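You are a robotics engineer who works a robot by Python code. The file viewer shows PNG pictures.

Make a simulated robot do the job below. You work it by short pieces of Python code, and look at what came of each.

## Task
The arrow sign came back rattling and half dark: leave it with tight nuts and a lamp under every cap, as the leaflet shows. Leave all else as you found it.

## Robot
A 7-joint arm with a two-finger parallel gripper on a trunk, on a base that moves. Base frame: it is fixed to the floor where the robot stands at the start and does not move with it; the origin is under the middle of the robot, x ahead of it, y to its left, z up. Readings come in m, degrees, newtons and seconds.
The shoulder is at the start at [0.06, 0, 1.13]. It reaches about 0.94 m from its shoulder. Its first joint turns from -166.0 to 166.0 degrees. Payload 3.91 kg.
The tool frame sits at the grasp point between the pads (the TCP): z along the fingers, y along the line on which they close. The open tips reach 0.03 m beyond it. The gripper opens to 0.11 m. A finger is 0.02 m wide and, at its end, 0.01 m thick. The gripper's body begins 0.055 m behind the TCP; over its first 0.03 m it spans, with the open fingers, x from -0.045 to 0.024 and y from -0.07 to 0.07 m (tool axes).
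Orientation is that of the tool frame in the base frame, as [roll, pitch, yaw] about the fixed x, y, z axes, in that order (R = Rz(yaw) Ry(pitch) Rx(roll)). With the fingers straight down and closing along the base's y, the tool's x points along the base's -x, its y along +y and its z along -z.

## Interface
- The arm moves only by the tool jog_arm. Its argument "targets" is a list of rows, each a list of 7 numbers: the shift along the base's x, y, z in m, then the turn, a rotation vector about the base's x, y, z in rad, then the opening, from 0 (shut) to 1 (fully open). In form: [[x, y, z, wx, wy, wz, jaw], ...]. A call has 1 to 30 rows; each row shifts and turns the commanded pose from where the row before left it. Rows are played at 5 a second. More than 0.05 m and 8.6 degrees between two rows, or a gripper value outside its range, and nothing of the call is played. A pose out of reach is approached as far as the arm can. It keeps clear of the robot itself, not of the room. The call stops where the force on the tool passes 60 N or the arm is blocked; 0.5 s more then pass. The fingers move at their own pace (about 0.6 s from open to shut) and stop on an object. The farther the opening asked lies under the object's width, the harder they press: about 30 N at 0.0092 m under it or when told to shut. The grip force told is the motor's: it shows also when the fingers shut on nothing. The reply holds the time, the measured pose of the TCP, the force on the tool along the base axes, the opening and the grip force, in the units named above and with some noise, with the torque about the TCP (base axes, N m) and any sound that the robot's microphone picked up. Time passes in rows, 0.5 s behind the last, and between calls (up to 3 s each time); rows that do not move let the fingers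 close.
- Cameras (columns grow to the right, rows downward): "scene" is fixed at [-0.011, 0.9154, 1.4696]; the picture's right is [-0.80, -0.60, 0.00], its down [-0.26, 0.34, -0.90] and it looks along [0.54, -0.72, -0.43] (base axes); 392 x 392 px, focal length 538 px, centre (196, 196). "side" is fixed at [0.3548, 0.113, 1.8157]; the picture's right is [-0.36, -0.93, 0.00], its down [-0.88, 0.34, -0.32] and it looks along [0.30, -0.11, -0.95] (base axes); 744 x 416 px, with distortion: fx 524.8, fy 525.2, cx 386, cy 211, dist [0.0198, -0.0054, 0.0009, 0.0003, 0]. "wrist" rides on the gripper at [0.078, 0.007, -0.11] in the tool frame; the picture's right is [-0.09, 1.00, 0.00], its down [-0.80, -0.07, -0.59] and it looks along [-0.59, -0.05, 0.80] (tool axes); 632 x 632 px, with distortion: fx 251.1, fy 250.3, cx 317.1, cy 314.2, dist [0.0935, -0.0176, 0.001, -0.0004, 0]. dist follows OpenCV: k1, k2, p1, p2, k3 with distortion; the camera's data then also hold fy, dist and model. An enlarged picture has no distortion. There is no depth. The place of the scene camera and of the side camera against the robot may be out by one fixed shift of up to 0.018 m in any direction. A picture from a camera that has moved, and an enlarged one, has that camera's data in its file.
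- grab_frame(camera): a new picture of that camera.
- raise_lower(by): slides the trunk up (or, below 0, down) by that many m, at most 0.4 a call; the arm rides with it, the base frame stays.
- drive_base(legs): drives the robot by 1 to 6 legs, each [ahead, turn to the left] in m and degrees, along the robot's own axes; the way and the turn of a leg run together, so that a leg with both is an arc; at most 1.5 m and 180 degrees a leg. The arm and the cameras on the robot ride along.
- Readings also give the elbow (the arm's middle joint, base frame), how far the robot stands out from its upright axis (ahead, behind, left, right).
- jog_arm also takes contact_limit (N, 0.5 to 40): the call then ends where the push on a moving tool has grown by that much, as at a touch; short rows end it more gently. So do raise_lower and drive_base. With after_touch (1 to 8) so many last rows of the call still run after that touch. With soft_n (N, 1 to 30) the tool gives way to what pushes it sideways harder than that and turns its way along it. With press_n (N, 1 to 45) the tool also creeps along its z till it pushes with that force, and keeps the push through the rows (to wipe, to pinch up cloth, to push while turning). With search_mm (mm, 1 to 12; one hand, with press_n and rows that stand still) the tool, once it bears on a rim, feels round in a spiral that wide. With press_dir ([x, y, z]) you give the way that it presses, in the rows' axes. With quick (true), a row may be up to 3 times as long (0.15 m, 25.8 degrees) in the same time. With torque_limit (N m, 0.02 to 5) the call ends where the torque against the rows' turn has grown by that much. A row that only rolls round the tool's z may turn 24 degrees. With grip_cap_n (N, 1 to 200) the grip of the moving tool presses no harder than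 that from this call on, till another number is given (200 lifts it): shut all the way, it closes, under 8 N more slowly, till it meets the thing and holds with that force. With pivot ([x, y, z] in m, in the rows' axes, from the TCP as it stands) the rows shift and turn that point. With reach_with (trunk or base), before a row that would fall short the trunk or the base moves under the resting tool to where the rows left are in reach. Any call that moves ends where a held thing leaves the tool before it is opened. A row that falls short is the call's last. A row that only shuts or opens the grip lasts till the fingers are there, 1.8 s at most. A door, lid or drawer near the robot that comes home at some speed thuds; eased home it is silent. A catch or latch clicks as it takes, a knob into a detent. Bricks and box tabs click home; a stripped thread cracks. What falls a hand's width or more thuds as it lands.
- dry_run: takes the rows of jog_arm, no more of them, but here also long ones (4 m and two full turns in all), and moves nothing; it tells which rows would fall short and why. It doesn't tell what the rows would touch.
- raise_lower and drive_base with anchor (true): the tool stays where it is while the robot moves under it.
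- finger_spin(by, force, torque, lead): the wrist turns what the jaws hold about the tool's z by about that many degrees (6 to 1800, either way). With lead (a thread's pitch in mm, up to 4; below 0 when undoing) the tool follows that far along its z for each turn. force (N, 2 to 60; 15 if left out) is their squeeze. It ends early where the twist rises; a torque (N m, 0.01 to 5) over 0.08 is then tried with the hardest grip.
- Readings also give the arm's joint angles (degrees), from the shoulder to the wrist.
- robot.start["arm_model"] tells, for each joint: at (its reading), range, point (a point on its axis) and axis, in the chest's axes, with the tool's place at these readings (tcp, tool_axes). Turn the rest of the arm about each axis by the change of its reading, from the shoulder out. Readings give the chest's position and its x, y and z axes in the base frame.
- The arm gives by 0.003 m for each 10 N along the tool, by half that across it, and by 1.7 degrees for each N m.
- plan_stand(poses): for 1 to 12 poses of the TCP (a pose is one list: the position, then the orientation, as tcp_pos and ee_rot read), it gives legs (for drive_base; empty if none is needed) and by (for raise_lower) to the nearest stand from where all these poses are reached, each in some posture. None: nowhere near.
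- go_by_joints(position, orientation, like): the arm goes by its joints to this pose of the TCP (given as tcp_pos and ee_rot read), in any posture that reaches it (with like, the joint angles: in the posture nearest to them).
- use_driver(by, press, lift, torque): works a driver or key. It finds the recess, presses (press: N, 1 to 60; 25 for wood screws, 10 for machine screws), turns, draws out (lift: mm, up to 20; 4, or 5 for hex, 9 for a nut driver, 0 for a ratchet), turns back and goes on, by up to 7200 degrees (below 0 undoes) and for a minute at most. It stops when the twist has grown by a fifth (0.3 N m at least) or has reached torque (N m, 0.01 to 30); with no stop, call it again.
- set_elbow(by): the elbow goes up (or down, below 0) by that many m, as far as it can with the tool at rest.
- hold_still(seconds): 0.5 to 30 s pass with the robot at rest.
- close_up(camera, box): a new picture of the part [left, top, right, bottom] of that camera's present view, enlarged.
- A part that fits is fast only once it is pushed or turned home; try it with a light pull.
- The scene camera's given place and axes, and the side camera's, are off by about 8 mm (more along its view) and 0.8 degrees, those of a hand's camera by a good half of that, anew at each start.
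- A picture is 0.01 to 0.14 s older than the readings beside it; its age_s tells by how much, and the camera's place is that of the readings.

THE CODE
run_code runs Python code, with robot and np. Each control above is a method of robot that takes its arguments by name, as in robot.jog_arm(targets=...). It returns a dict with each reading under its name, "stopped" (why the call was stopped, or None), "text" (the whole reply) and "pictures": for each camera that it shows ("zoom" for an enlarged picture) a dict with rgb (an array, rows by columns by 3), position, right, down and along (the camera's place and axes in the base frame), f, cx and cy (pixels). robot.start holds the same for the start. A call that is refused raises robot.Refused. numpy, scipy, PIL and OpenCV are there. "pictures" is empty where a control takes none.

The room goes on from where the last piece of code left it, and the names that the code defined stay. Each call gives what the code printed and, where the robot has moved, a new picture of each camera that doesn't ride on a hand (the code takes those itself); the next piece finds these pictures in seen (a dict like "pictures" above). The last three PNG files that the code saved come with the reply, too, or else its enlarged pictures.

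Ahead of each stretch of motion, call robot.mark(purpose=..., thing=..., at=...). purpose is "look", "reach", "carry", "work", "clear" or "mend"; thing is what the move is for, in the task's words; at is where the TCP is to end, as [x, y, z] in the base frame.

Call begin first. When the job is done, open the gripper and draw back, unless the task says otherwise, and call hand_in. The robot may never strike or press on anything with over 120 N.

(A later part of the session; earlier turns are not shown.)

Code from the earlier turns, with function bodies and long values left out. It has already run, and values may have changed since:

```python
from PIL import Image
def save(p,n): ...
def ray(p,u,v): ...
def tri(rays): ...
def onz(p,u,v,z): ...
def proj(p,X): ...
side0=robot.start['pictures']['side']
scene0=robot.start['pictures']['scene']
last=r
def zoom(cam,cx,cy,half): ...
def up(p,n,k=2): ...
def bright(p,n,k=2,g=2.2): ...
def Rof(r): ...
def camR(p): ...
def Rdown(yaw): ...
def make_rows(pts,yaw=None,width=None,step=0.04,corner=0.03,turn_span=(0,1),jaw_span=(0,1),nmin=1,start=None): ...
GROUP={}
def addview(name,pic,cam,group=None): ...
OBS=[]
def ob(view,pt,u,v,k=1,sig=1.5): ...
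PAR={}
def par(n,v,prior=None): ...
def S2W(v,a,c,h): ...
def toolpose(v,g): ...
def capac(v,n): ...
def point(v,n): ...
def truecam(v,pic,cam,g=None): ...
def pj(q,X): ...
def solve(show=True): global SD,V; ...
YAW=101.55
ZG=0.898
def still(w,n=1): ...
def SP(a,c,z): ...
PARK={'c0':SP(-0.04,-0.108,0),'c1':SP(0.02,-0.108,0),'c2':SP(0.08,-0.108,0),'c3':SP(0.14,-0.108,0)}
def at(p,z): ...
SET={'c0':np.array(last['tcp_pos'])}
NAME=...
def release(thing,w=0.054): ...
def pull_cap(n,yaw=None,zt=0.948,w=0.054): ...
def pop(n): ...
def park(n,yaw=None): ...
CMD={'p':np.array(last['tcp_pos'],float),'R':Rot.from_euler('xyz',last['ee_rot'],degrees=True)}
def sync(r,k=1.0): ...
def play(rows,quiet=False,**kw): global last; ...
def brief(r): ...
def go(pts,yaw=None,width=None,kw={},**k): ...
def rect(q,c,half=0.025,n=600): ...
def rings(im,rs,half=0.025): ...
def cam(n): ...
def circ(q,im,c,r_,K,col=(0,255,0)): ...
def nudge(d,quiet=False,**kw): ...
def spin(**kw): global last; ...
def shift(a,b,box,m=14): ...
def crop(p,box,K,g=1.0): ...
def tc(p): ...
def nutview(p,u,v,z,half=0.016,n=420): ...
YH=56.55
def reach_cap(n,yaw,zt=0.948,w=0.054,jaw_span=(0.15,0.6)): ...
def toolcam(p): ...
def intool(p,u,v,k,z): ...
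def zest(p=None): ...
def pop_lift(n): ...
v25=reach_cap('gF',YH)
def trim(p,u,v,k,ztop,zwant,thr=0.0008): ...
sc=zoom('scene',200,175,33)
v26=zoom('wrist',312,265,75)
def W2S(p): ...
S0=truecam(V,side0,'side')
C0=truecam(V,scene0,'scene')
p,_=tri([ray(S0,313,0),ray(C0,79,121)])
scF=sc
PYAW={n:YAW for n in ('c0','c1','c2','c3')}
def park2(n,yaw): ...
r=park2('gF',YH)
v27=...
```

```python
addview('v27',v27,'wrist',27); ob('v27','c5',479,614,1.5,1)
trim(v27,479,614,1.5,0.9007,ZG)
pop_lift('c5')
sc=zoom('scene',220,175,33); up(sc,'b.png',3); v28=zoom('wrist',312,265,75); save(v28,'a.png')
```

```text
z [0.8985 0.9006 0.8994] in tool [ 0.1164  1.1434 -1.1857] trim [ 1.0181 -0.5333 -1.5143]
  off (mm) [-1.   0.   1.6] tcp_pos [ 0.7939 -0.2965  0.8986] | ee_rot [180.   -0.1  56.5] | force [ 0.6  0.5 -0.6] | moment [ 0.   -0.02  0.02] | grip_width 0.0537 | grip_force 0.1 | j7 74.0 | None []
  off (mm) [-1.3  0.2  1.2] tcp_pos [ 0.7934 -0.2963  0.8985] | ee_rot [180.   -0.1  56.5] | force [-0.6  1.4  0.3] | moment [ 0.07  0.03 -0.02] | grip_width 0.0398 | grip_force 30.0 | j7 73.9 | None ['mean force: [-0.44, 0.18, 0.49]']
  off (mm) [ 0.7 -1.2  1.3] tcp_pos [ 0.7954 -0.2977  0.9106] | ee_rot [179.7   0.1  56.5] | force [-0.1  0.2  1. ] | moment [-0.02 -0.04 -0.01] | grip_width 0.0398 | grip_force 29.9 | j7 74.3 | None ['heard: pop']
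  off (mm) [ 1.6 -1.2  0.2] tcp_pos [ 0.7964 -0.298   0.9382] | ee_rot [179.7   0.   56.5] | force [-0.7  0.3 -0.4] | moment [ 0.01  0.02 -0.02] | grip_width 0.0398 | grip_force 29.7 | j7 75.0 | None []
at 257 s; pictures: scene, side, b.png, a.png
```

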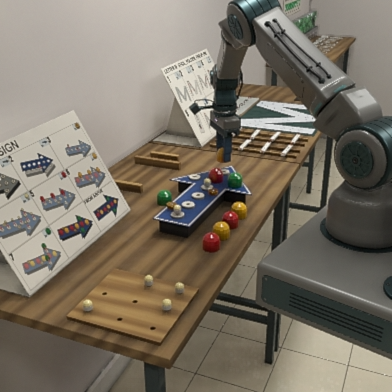

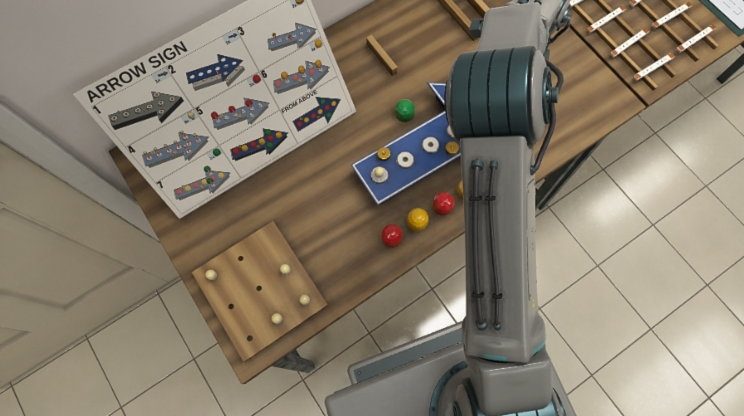

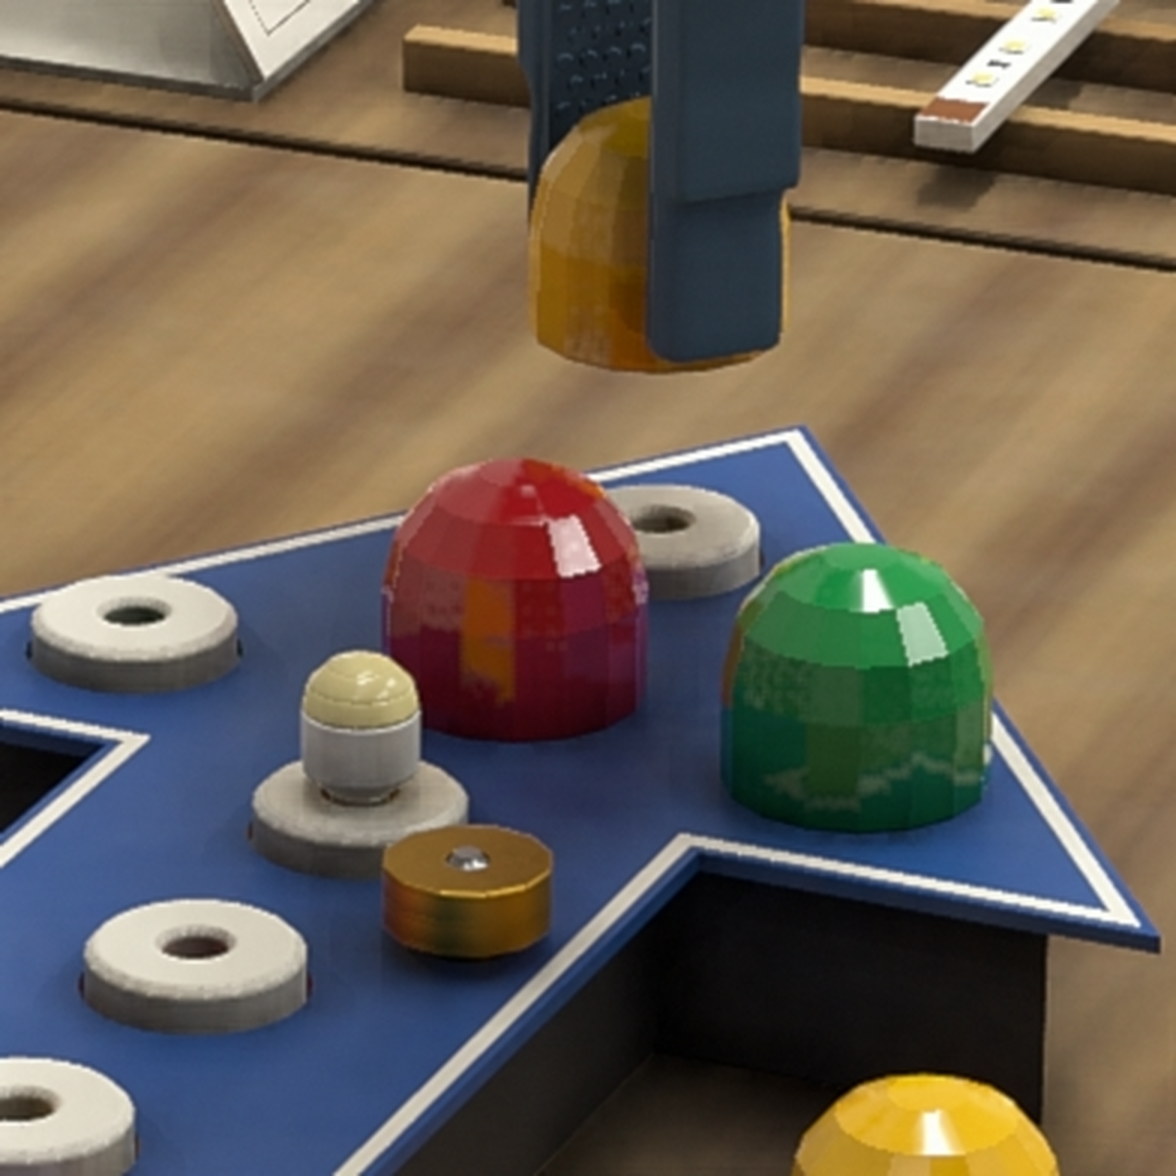

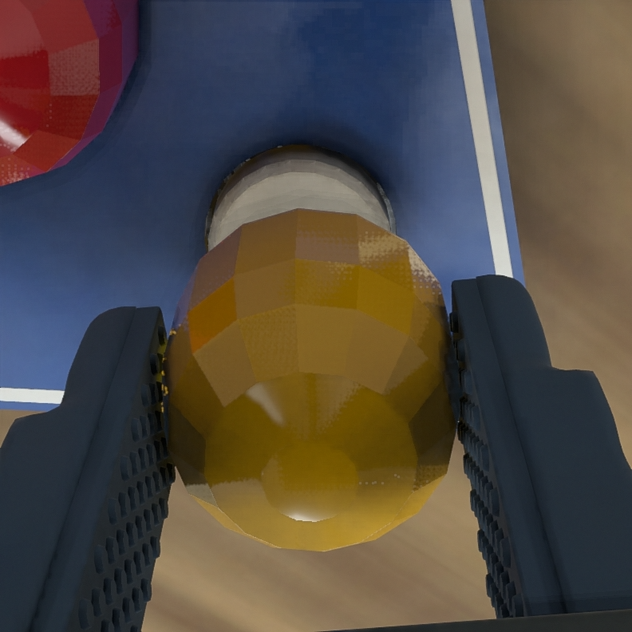

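```python
scT=sc; addview('scT',scT,'scene'); ob('scT','sc5',660,519,3,.8); ob('scT','sgF',136,611,3,.7); ob('scT','tip',797,428,3,1.5); ob('scT','wingN',1141,928,3,2)
e1=W2S(onz(S0,242,381,0.82)); e2=W2S(onz(S0,643,103,0.82)); print(e1,e2,'edge at .32',np.interp(.32,[e1[0],e2[0]],[e1[1],e2[1]]))
PARK['c5']=SP(0.32,-0.098,0)
r=park2('c5',YH)
if r['stopped']:
    release(NAME['c5'])
    v29=reach_cap('gN',YH); bright(v29,'a.png',1.5,1.4)
```

```text
[-0.4129 -0.1921 -0.043 ] [ 0.5738 -0.1445 -0.043 ] edge at .32 -0.1566980019146521
  off (mm) [-1.5  0.3  1.5] tcp_pos [ 0.7009 -0.3365  0.8625] | ee_rot [179.7   0.   56.5] | force [0.1 0.2 0. ] | moment [-0.01  0.    0.  ] | grip_width 0.0398 | grip_force 30.6 | j7 61.0 | None []
tcp_pos [ 0.7025 -0.3374  0.8553] | ee_rot [179.7   0.   56.5] | force [-0.4 -0.2  0.3] | moment [0.   0.03 0.02] | grip_width 0.0398 | grip_force 30.1 | j7 61.0 | stopped in row 5: the force on the tool changed by as much as was asked; the commanded pos []
  off (mm) [-0.2 -0.1 -1.3] tcp_pos [ 0.7195 -0.2405  0.8967] | ee_rot [179.7   0.   56.5] | force [ 0.1  0.  -0.3] | moment [ 0.02 -0.07  0.01] | grip_width 0.0533 | grip_force 0.0 | j7 69.8 | None []
at 263 s; pictures: scene, side, a.png
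```

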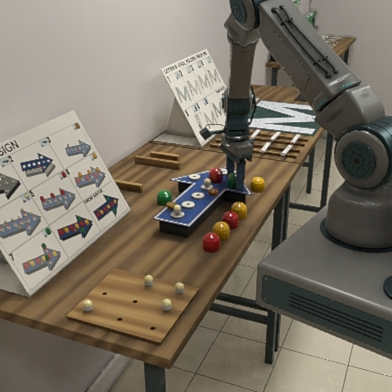

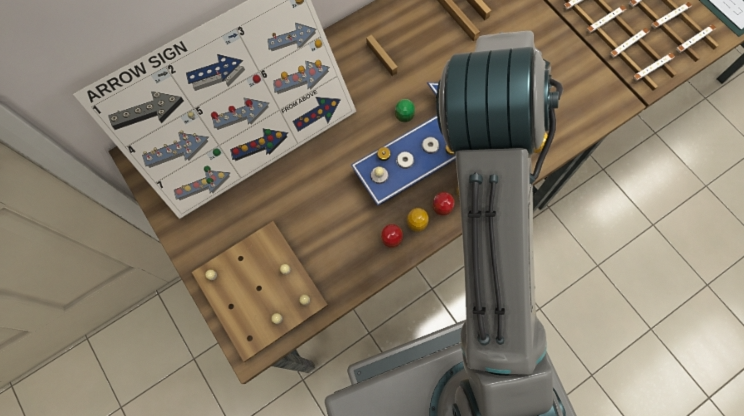

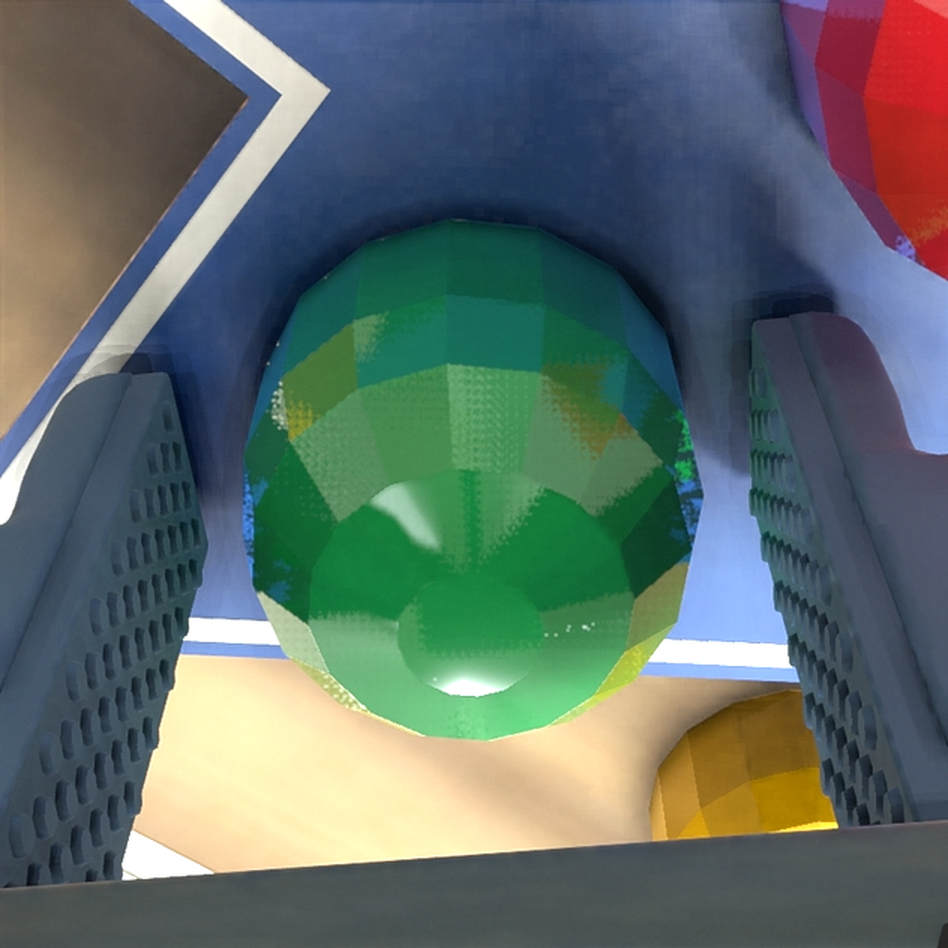

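```python
addview('v29',v29,'wrist',29); ob('v29','gN',470,636,1.5,1); ob('v29','innN',331,90,1.5,1)
r=pop('gN'); zpop=CMD['p'][2]
if r['stopped'] is None and 'pop' in r['text']:
    robot.mark(purpose='carry',thing=NAME['gN']+': lift it off the socket',at=at(CMD['p'],zpop+0.016))
    play([[0,0,0.010,0,0,0,0],[0,0,0.006,0,0,0,0]])
sc=zoom('scene',220,180,33); up(sc,'b.png',3); v30=zoom('wrist',312,265,75); save(v30,'a.png')
```

```text
off (mm) [-1.  -0.2 -0.3] tcp_pos [ 0.7187 -0.2407  0.8974] | ee_rot [179.8   0.   56.5] | force [-0.7 -0.4  0.1] | moment [0.03 0.01 0.03] | grip_width 0.0399 | grip_force 30.1 | j7 69.8 | None ['mean force: [0.02, -0.5, 0.32]']
  off (mm) [-0.6 -0.4 -0.1] tcp_pos [ 0.7191 -0.2409  0.9096] | ee_rot [179.8   0.   56.5] | force [-0.3  0.5 -0.4] | moment [-0.01  0.02 -0.01] | grip_width 0.0399 | grip_force 30.2 | j7 70.4 | None ['heard: pop']
  off (mm) [-0.4  0.1 -1.5] tcp_pos [ 0.7191 -0.2404  0.9242] | ee_rot [179.8   0.   56.5] | force [-0.2 -0.2  0.8] | moment [-0.01  0.01  0.01] | grip_width 0.0399 | grip_force 30.2 | j7 71.1 | None []
at 266 s; pictures: scene, side, b.png, a.png
```

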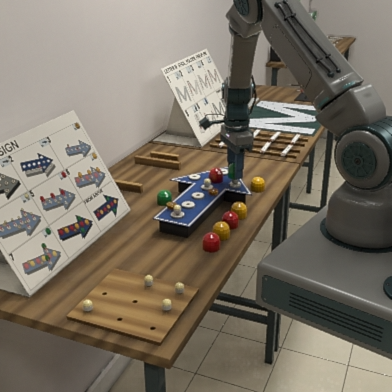

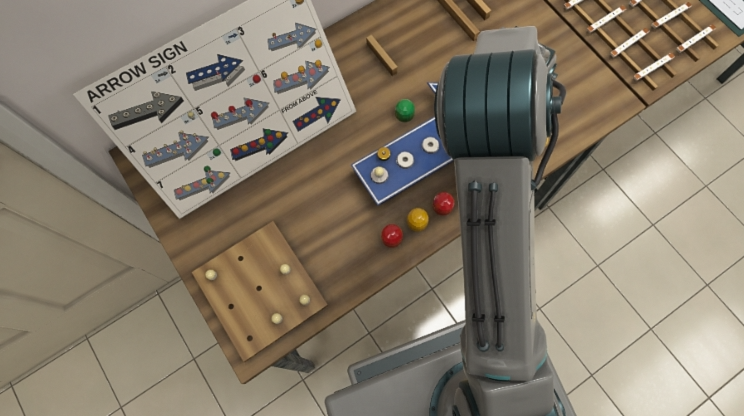

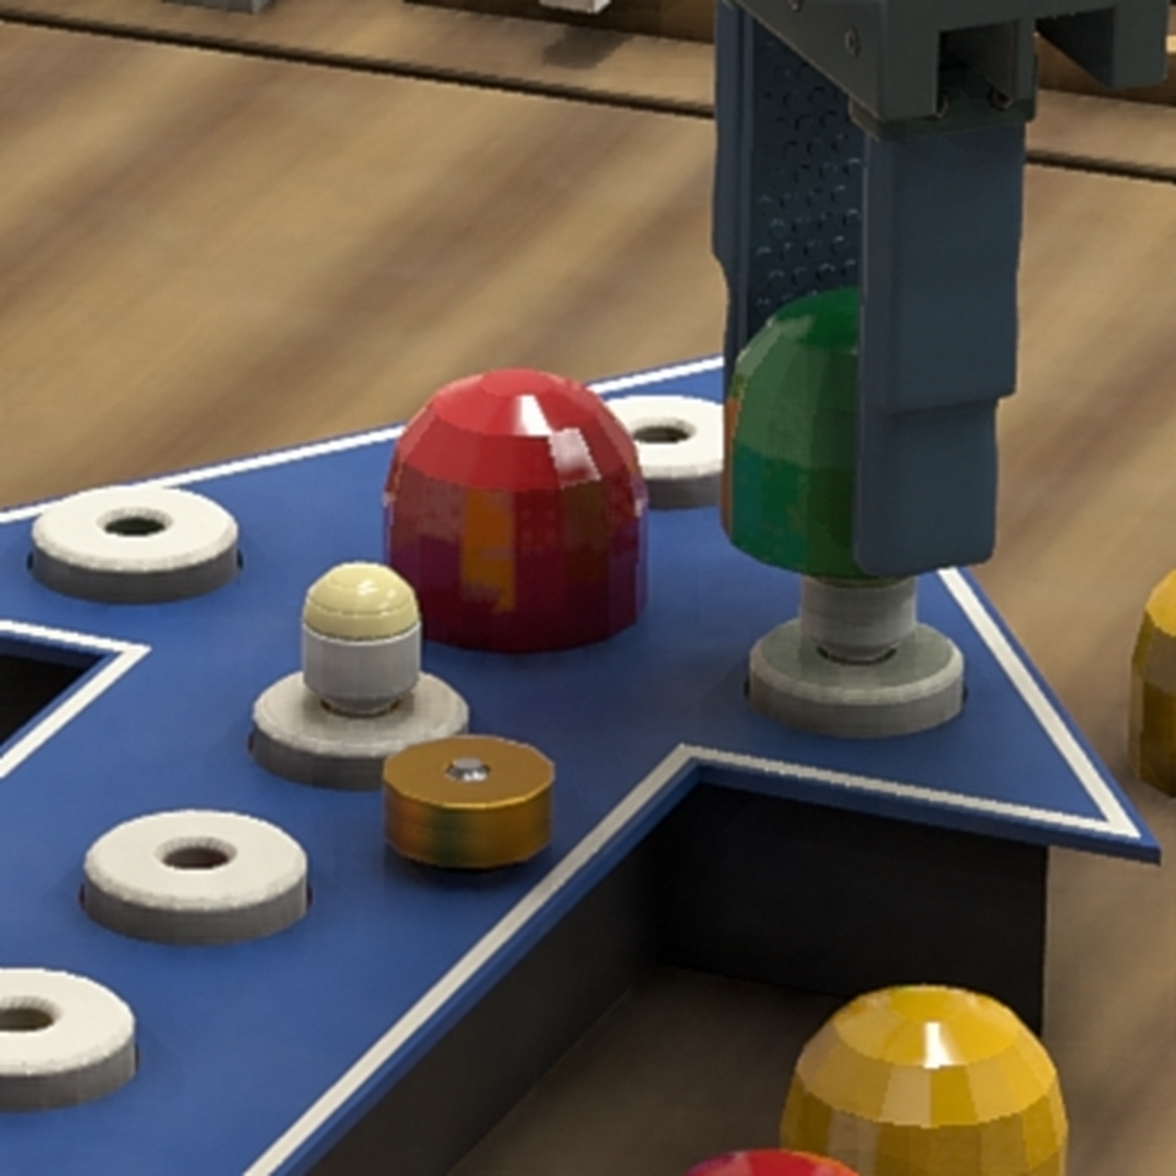

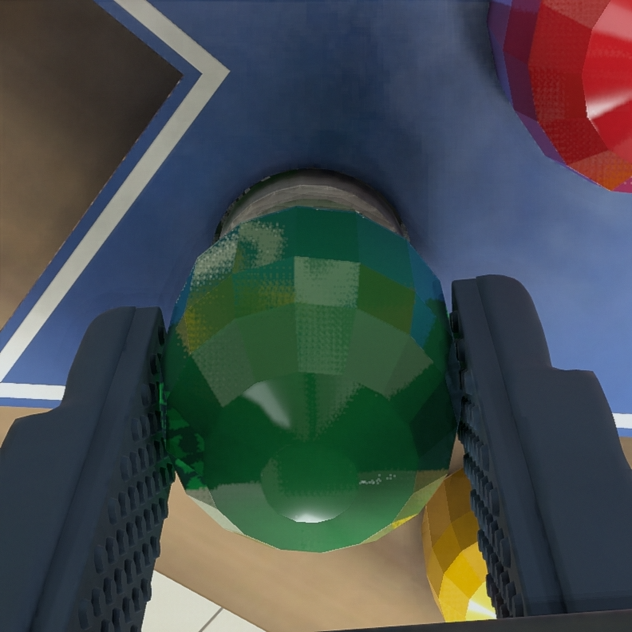

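```python
def press_cap(n,zhome,limit=18):
    robot.mark(purpose='work',thing=NAME[n]+': press it home',at=at(CMD['p'],zhome))
    p0=CMD['p'].copy(); dz=zhome-0.007-p0[2]; k=int(np.ceil(abs(dz)/0.004))
    r=play([[0,0,float(dz/k),0,0,0,0]]*k,contact_limit=limit)
    if r['stopped'] is None: CMD['p']=p0+[0,0,dz]
    return r
def unload(n,zhome,w=0.052):
    robot.mark(purpose='clear',thing=n,at=at(CMD['p'],zhome))
    return play([[0,0,float(max(zhome-CMD['p'][2],0)),0,0,0,0],[0,0,0,0,0,0,w/0.11]])
r=press_cap('gN',zpop-0.012)
if 'snap' in r['text']:
    unload(NAME['gN'],zpop-0.012)
    solve(False)
    L=point(V,'tL1'); cur=CMD['p'].copy()
    robot.mark(purpose='reach',thing='spare lamp',at=at(L,0.90))
    go([at(cur,0.955),at(L,0.945),at(L,0.90)],YAW,0.034,corner=0.022,step=0.042,turn_span=(0.1,0.85),jaw_span=(0.3,0.8))
    w31=robot.grab_frame(camera='wrist')['pictures']['wrist']; up(w31,'a.png',1.5)
    v31=zoom('wrist',305,255,55); bright(v31,'b.png',1.5,1.2); sc31=zoom('scene',160,275,33); up(sc31,'c.png',3)
```

```text
off (mm) [ 0.  -1.5  6.9] tcp_pos [ 0.7195 -0.242   0.8976] | ee_rot [179.7   0.1  56.5] | force [-2.4 -1.3 17.5] | moment [0.04 0.17 0.01] | grip_width 0.0399 | grip_force 30.0 | j7 69.9 | None ['heard: snap']
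  off (mm) [-0.2  0.5 -1. ] tcp_pos [ 0.7193 -0.24    0.8967] | ee_rot [179.7   0.1  56.5] | force [ 0.7 -0.8 -0.2] | moment [-0.01  0.01  0.02] | grip_width 0.0516 | grip_force 0.0 | j7 70.0 | None []
rms 0.6113016525673527
  big ('v1a', 'gN') [ 0.4621 -4.681 ]
  big ('zB', 'gN') [ 3.731 -0.93 ]
  big ('v3', 'n1') [ 3.0308 -1.406 ]
  big ('v10', ('F', 10, 1, -1, 0.0334)) [3.2303 0.0784]
  off (mm) [-0.1 -0.7 -0.5] tcp_pos [0.6271 0.2274 0.8995] | ee_rot [-179.7   -0.1  101.7] | force [-0.1  0.2 -0.2] | moment [-0.02  0.01  0.01] | grip_width 0.0337 | grip_force 0.1 | j7 90.8 | None []
at 273 s; pictures: scene, side, a.png, b.png, c.png
```

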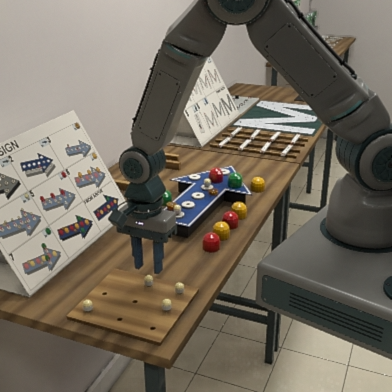

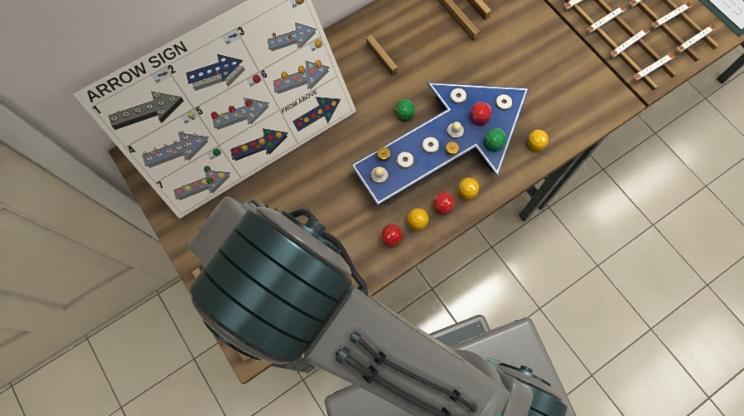

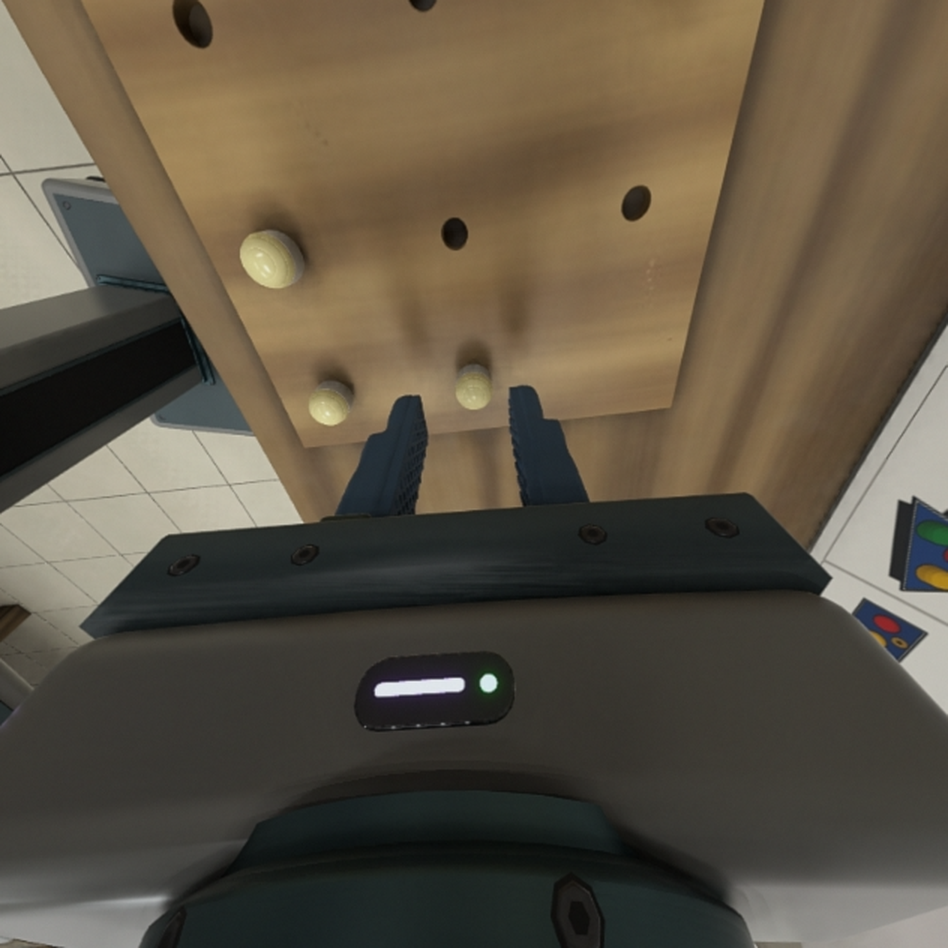

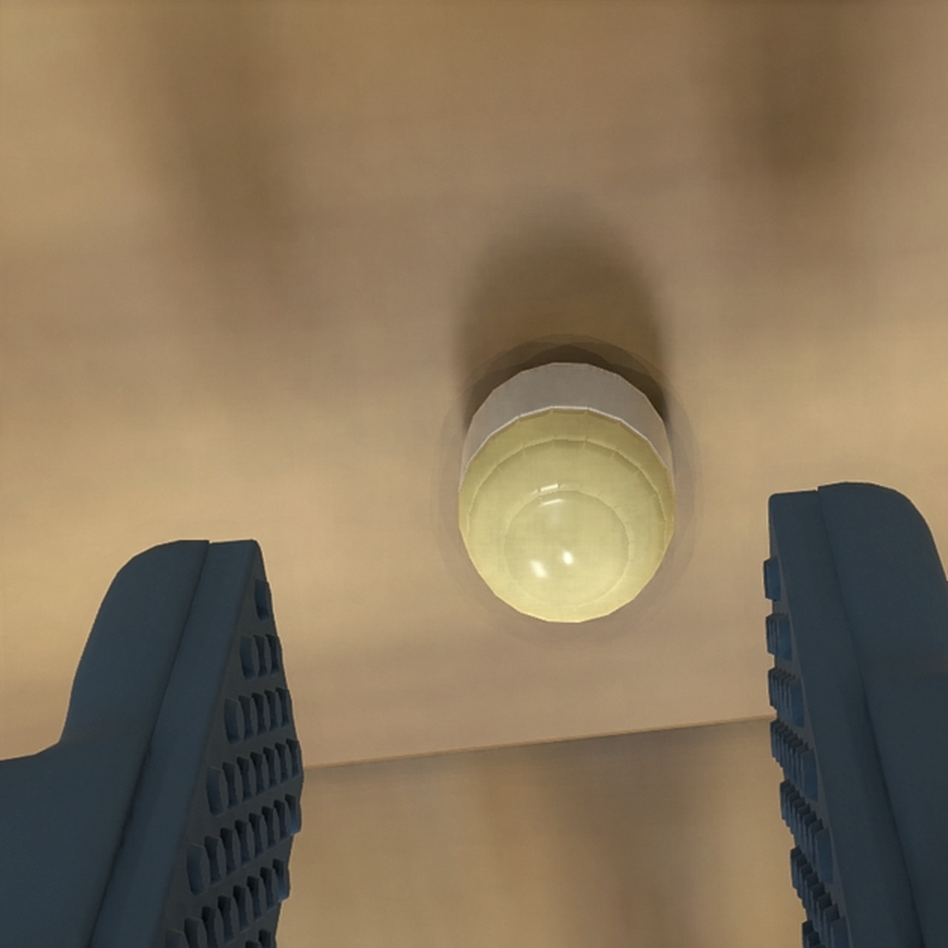

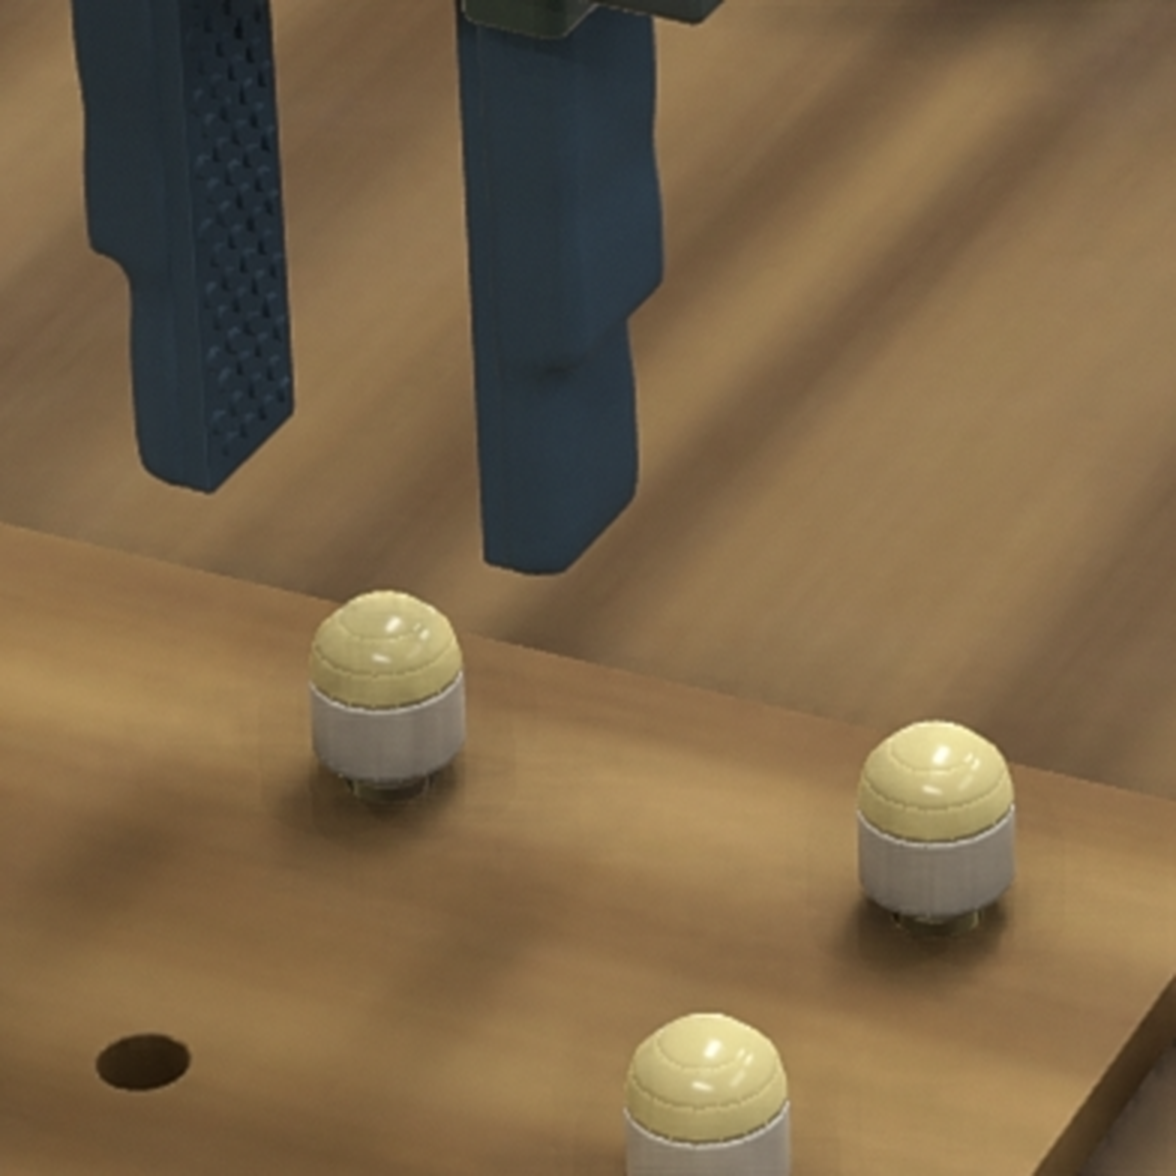

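```python
v31b=zoom('wrist',205,225,70); v31c=zoom('wrist',362,150,75); sc31b=zoom('scene',105,310,33); sd31=robot.close_up(camera='side',box=[370,75,530,180])['pictures']['zoom']
Image.fromarray(np.hstack([v31b['rgb'],v31c['rgb']])).save('a.png'); up(sc31b,'b.png',2); up(sd31,'c.png',2)
```

```text
at 273 s; pictures: a.png, b.png, c.png
```

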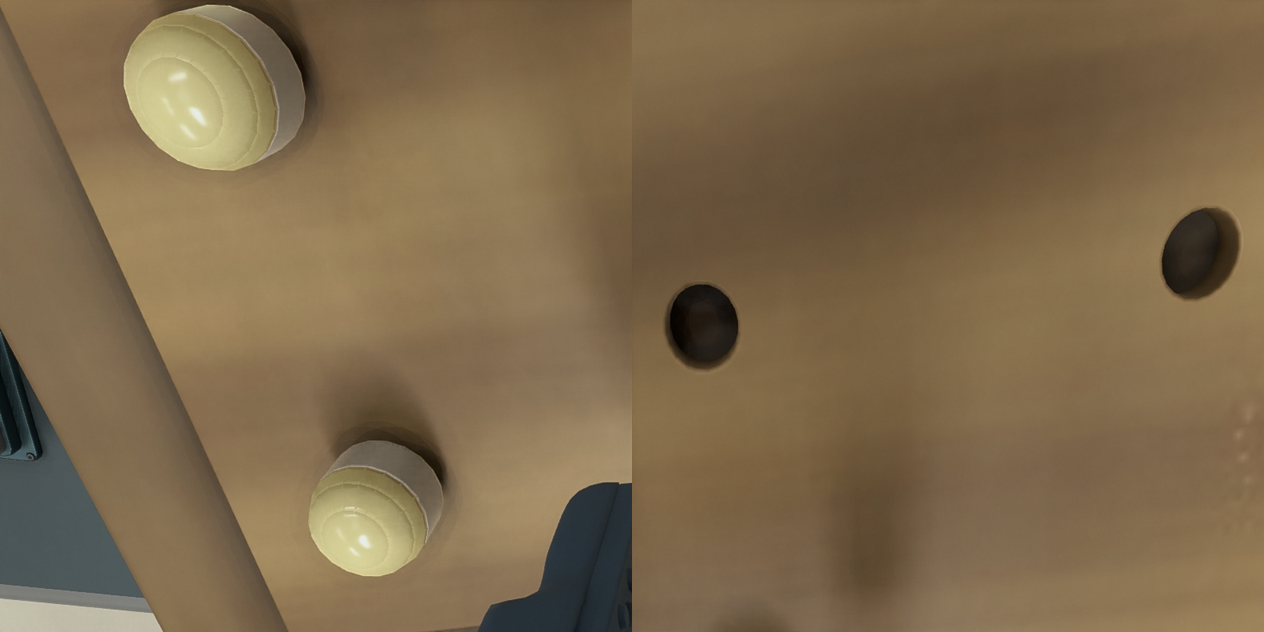

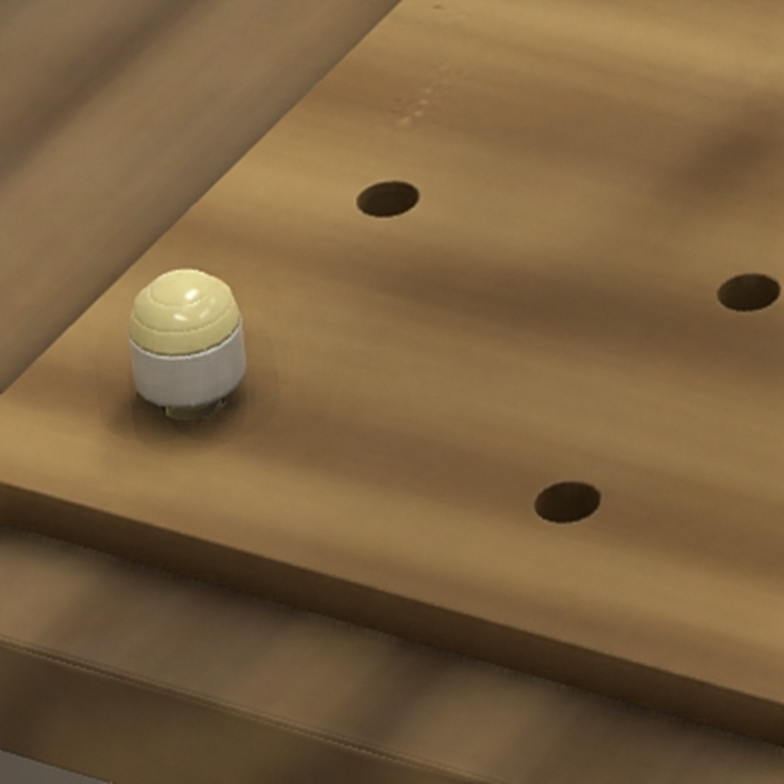

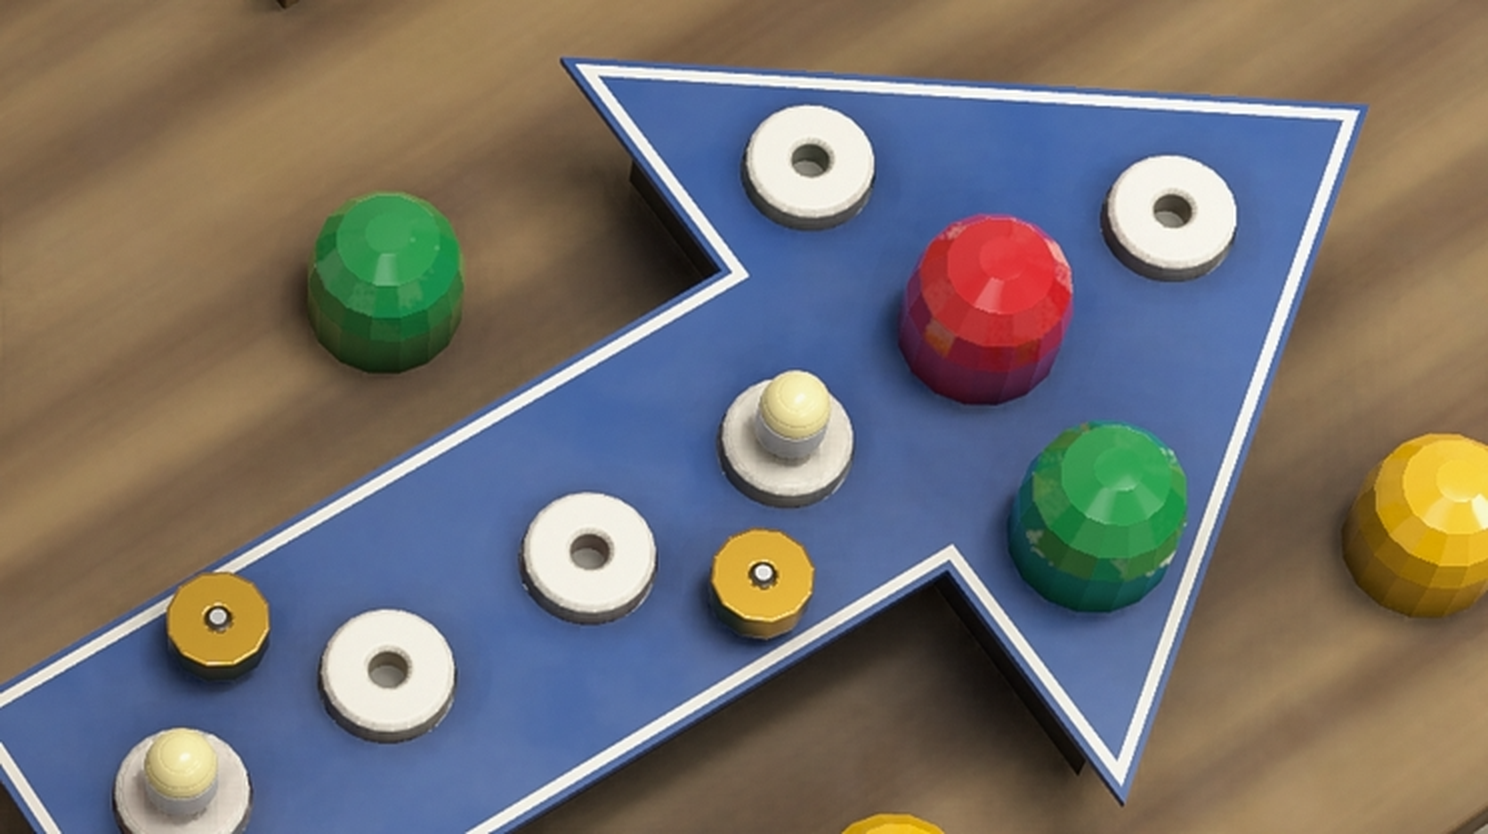

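```python
for n,p in dict(v31=v31,v31b=v31b,v31c=v31c).items(): addview(n,p,'wrist',31)
addview('sc31',sc31,'scene');addview('sc31b',sc31b,'scene');addview('sd31',sd31,'side')
OBS[:]=[o for o in OBS if not(isinstance(o[1],str) and o[1].startswith('tL'))]
par('hL',.022)
ob('v31','tL1',567,548,1.5,1);ob('v31b','tL2',358,541,1,1);ob('v31b','tL3',181,103,1,1.5)
ob('v31c','th2',702-632,327,1,1);ob('v31c','th1',1201-632,254,1,1)
ob('sc31','tL1',385,616,3,1);ob('sc31','tL2',936,747,3,1);ob('sc31','tL3',706,1041,3,1);ob('sc31','th2',143,1062,3,.7)
ob('sc31',('F',31,1,1,.0337),213,493,3,1);ob('sc31',('F',31,-1,1,.0337),294,411,3,1)
ob('sc31b','tL4',184,290,2,1);ob('sc31b','th1',388,199,2,.7);ob('sc31b','th2',749,292,2,.7);ob('sc31b','th3',567,501,2,.7)
for n,uv in dict(sgF=(811,159),sc5=(1172,209),sc2=(590,550),sc1=(389,668),c4=(996,257),gN=(1118,466),innF=(749,276),innN=(953,544),tip=(1358,111),wingF=(574,63),wingN=(1121,790)).items(): ob('sd31',n,*uv,2,1)
OBS[:]=[o for o in OBS if not(o[0]=='zB' and o[1]=='gN')]
for g in GROUP:
    if 'g%s'%g not in PAR or PAR['g%s'%g][1][1][0]<.0008: par('g%s'%g,np.zeros(6),[.0009]*3+[.0015]*3)
solve(False)
for k in ['wrist','sign','pitch','hcap','hs','c45','g','ztray','hL','tL1','tL2','tL3','tL4']: print(k,V[k],SD[k])
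Rt,t=toolpose(V,31); print('tcp',t,CMD['p'],'lamp in tool',Rt.T@(point(V,'tL1')-t))
```

```text
rms 0.6120118883663954
  big ('zB', 'c3') [ 3.275  -2.5169]
  big ('zB', 'gF') [4.1427 0.3408]
  big ('v1a', 'gN') [ 0.307  -4.2203]
  big ('v10', ('F', 10, 1, -1, 0.0334)) [3.1896 0.14  ]
  big ('sd31', 'c4') [1.0722 2.1413]
wrist [-0.0048  0.0013  0.0001 -0.0114  0.0005  0.0013] [0.0004 0.0004 0.0008 0.0022 0.0028 0.0013]
sign [ 0.7353 -0.0037 -1.3722  0.8627] [0.0003 0.0004 0.0015 0.0008]
pitch [0.0599] [0.0002]
hcap [0.0378] [0.0003]
hs [0.0068] [0.0002]
c45 [0.2388 0.2994] [0.0006 0.0007]
g [0.2299 0.0621] [0.0005 0.0002]
ztray [0.8294] [0.001]
hL [0.0219] [0.0003]
tL1 [0.6291 0.2266] [0.0007 0.0007]
tL2 [0.5612 0.2098] [0.0007 0.0008]
tL3 [0.5466 0.2684] [0.0007 0.0008]
tL4 [0.6681 0.3598] [0.001  0.0009]
tcp [0.6261 0.2283 0.9012] [0.6272 0.2279 0.8999] lamp in tool [-0.0024  0.0029  0.0499]
at 273 s; pictures: none, as the robot has not moved
```

```python
ZL=0.0131   # depth of the lamp's upper ring in the tool at the grip
d=point(V,'tL1')-t-Rt@np.array([0,0,ZL]); tg=CMD['p']+d
robot.mark(purpose='reach',thing='spare lamp',at=list(map(float,tg)))
go([at(tg,tg[2]+0.022),tg],YAW,0.03,corner=0.008,step=0.014)
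v32=zoom('wrist',312,285,53); bright(v32,'a.png',1.5,1.3); sc32=zoom('scene',150,275,33); up(sc32,'c.png',3)
```

```text
off (mm) [ 0.4 -0.2  0.5] tcp_pos [0.6306 0.226  0.8636] | ee_rot [-179.9   -0.2  101.4] | force [-0.9 -0.1 -0.6] | moment [0.01 0.01 0.  ] | grip_width 0.0305 | grip_force 0.1 | j7 88.7 | None []
at 274 s; pictures: scene, side, a.png, c.png
```

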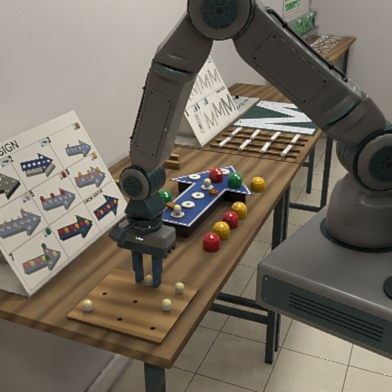

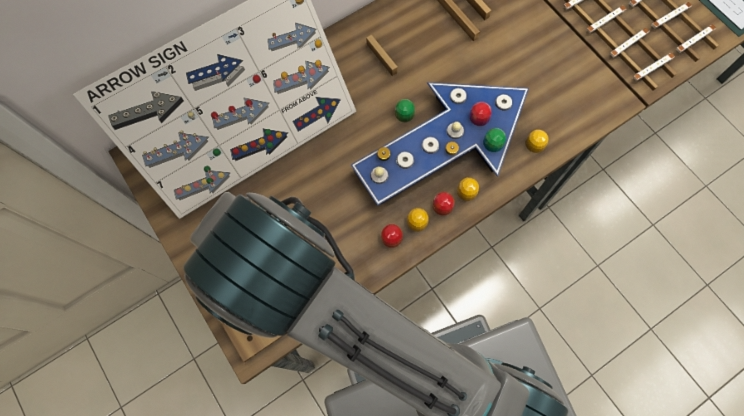

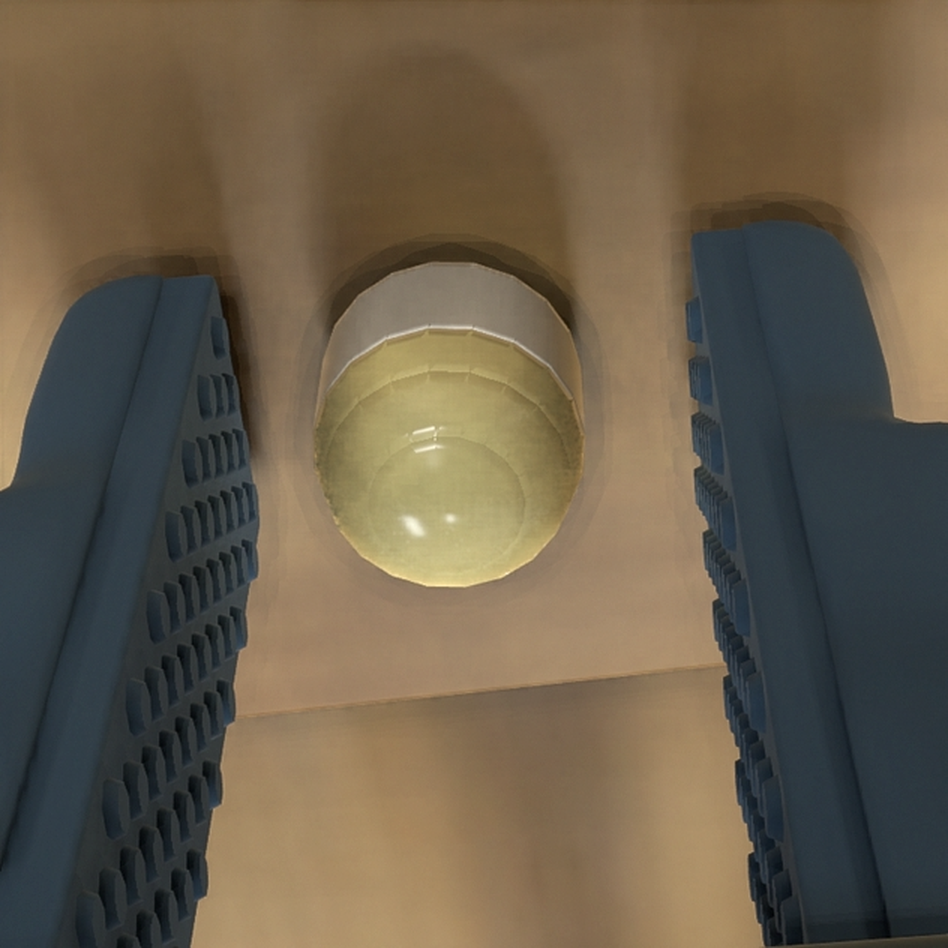

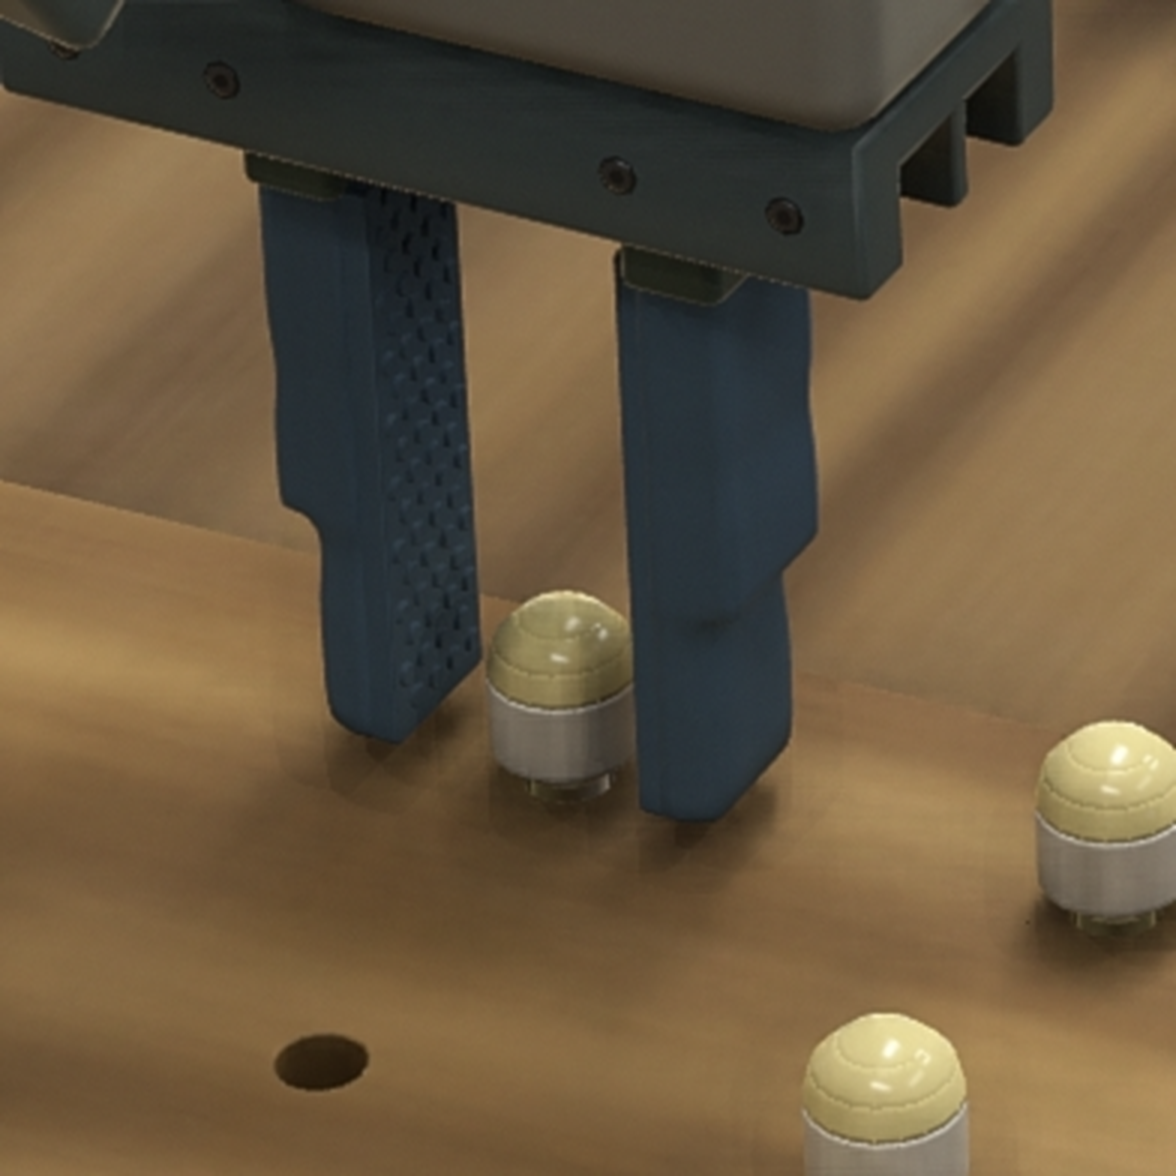

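```python
def lamp_trim(p,u,v,thr=0.0009):
    o=intool(p,u,v,1.5,ZL); print('lamp in tool',o*1000); d=CMD['R'].apply([o[0],o[1],0]); d[2]=0
    if np.abs(o[:2]).max()>thr: nudge(d)
lamp_trim(v32,448,503)
ZSEAT=V['sign'][3]+V['hs'][0]+0.035
def carry_lamp(n,yaw=None,zt=0.962):
    yaw=YAW if yaw is None else yaw
    play(still(0.0,1),grip_cap_n=25)
    S=point(V,'s'+n); cur=CMD['p'].copy()
    robot.mark(purpose='carry',thing='lamp to the empty socket of the '+NAME[n],at=at(S,ZSEAT))
    go([at(cur,zt),at(S,zt),at(S,ZSEAT+0.03)],yaw,corner=0.035,step=0.04,turn_span=(0.2,0.85))
    return zoom('wrist',308,265,53)
v33=carry_lamp('c5'); bright(v33,'a.png',1.5,1.3); sc33=zoom('scene',222,165,33); up(sc33,'c.png',3)
```

```text
lamp in tool [ 0.4511 -0.9565 13.1   ]
  off (mm) [ 0.9 -0.6  0.2] tcp_pos [0.6302 0.2258 0.8634] | ee_rot [-179.9   -0.2  101.4] | force [-0.4 -0.8  0.4] | moment [-0.02  0.    0.  ] | grip_width 0.0305 | grip_force 0.1 | j7 88.7 | None []
  off (mm) [-0.4 -1.1  0.9] tcp_pos [0.6291 0.2252 0.8641] | ee_rot [-179.9   -0.2  101.4] | force [ 0.   0.  -0.2] | moment [0.01 0.03 0.01] | grip_width 0.0171 | grip_force 20.3 | j7 88.7 | None ['mean force: [0.01, -0.08, 0.16]']
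  off (mm) [-0.9  1.3 -0.3] tcp_pos [ 0.7934 -0.2959  0.9342] | ee_rot [179.9   0.2 101.6] | force [ 0.8 -0.8  0. ] | moment [0.01 0.   0.02] | grip_width 0.0169 | grip_force 21.0 | j7 35.7 | None []
at 280 s; pictures: scene, side, a.png, c.png
```

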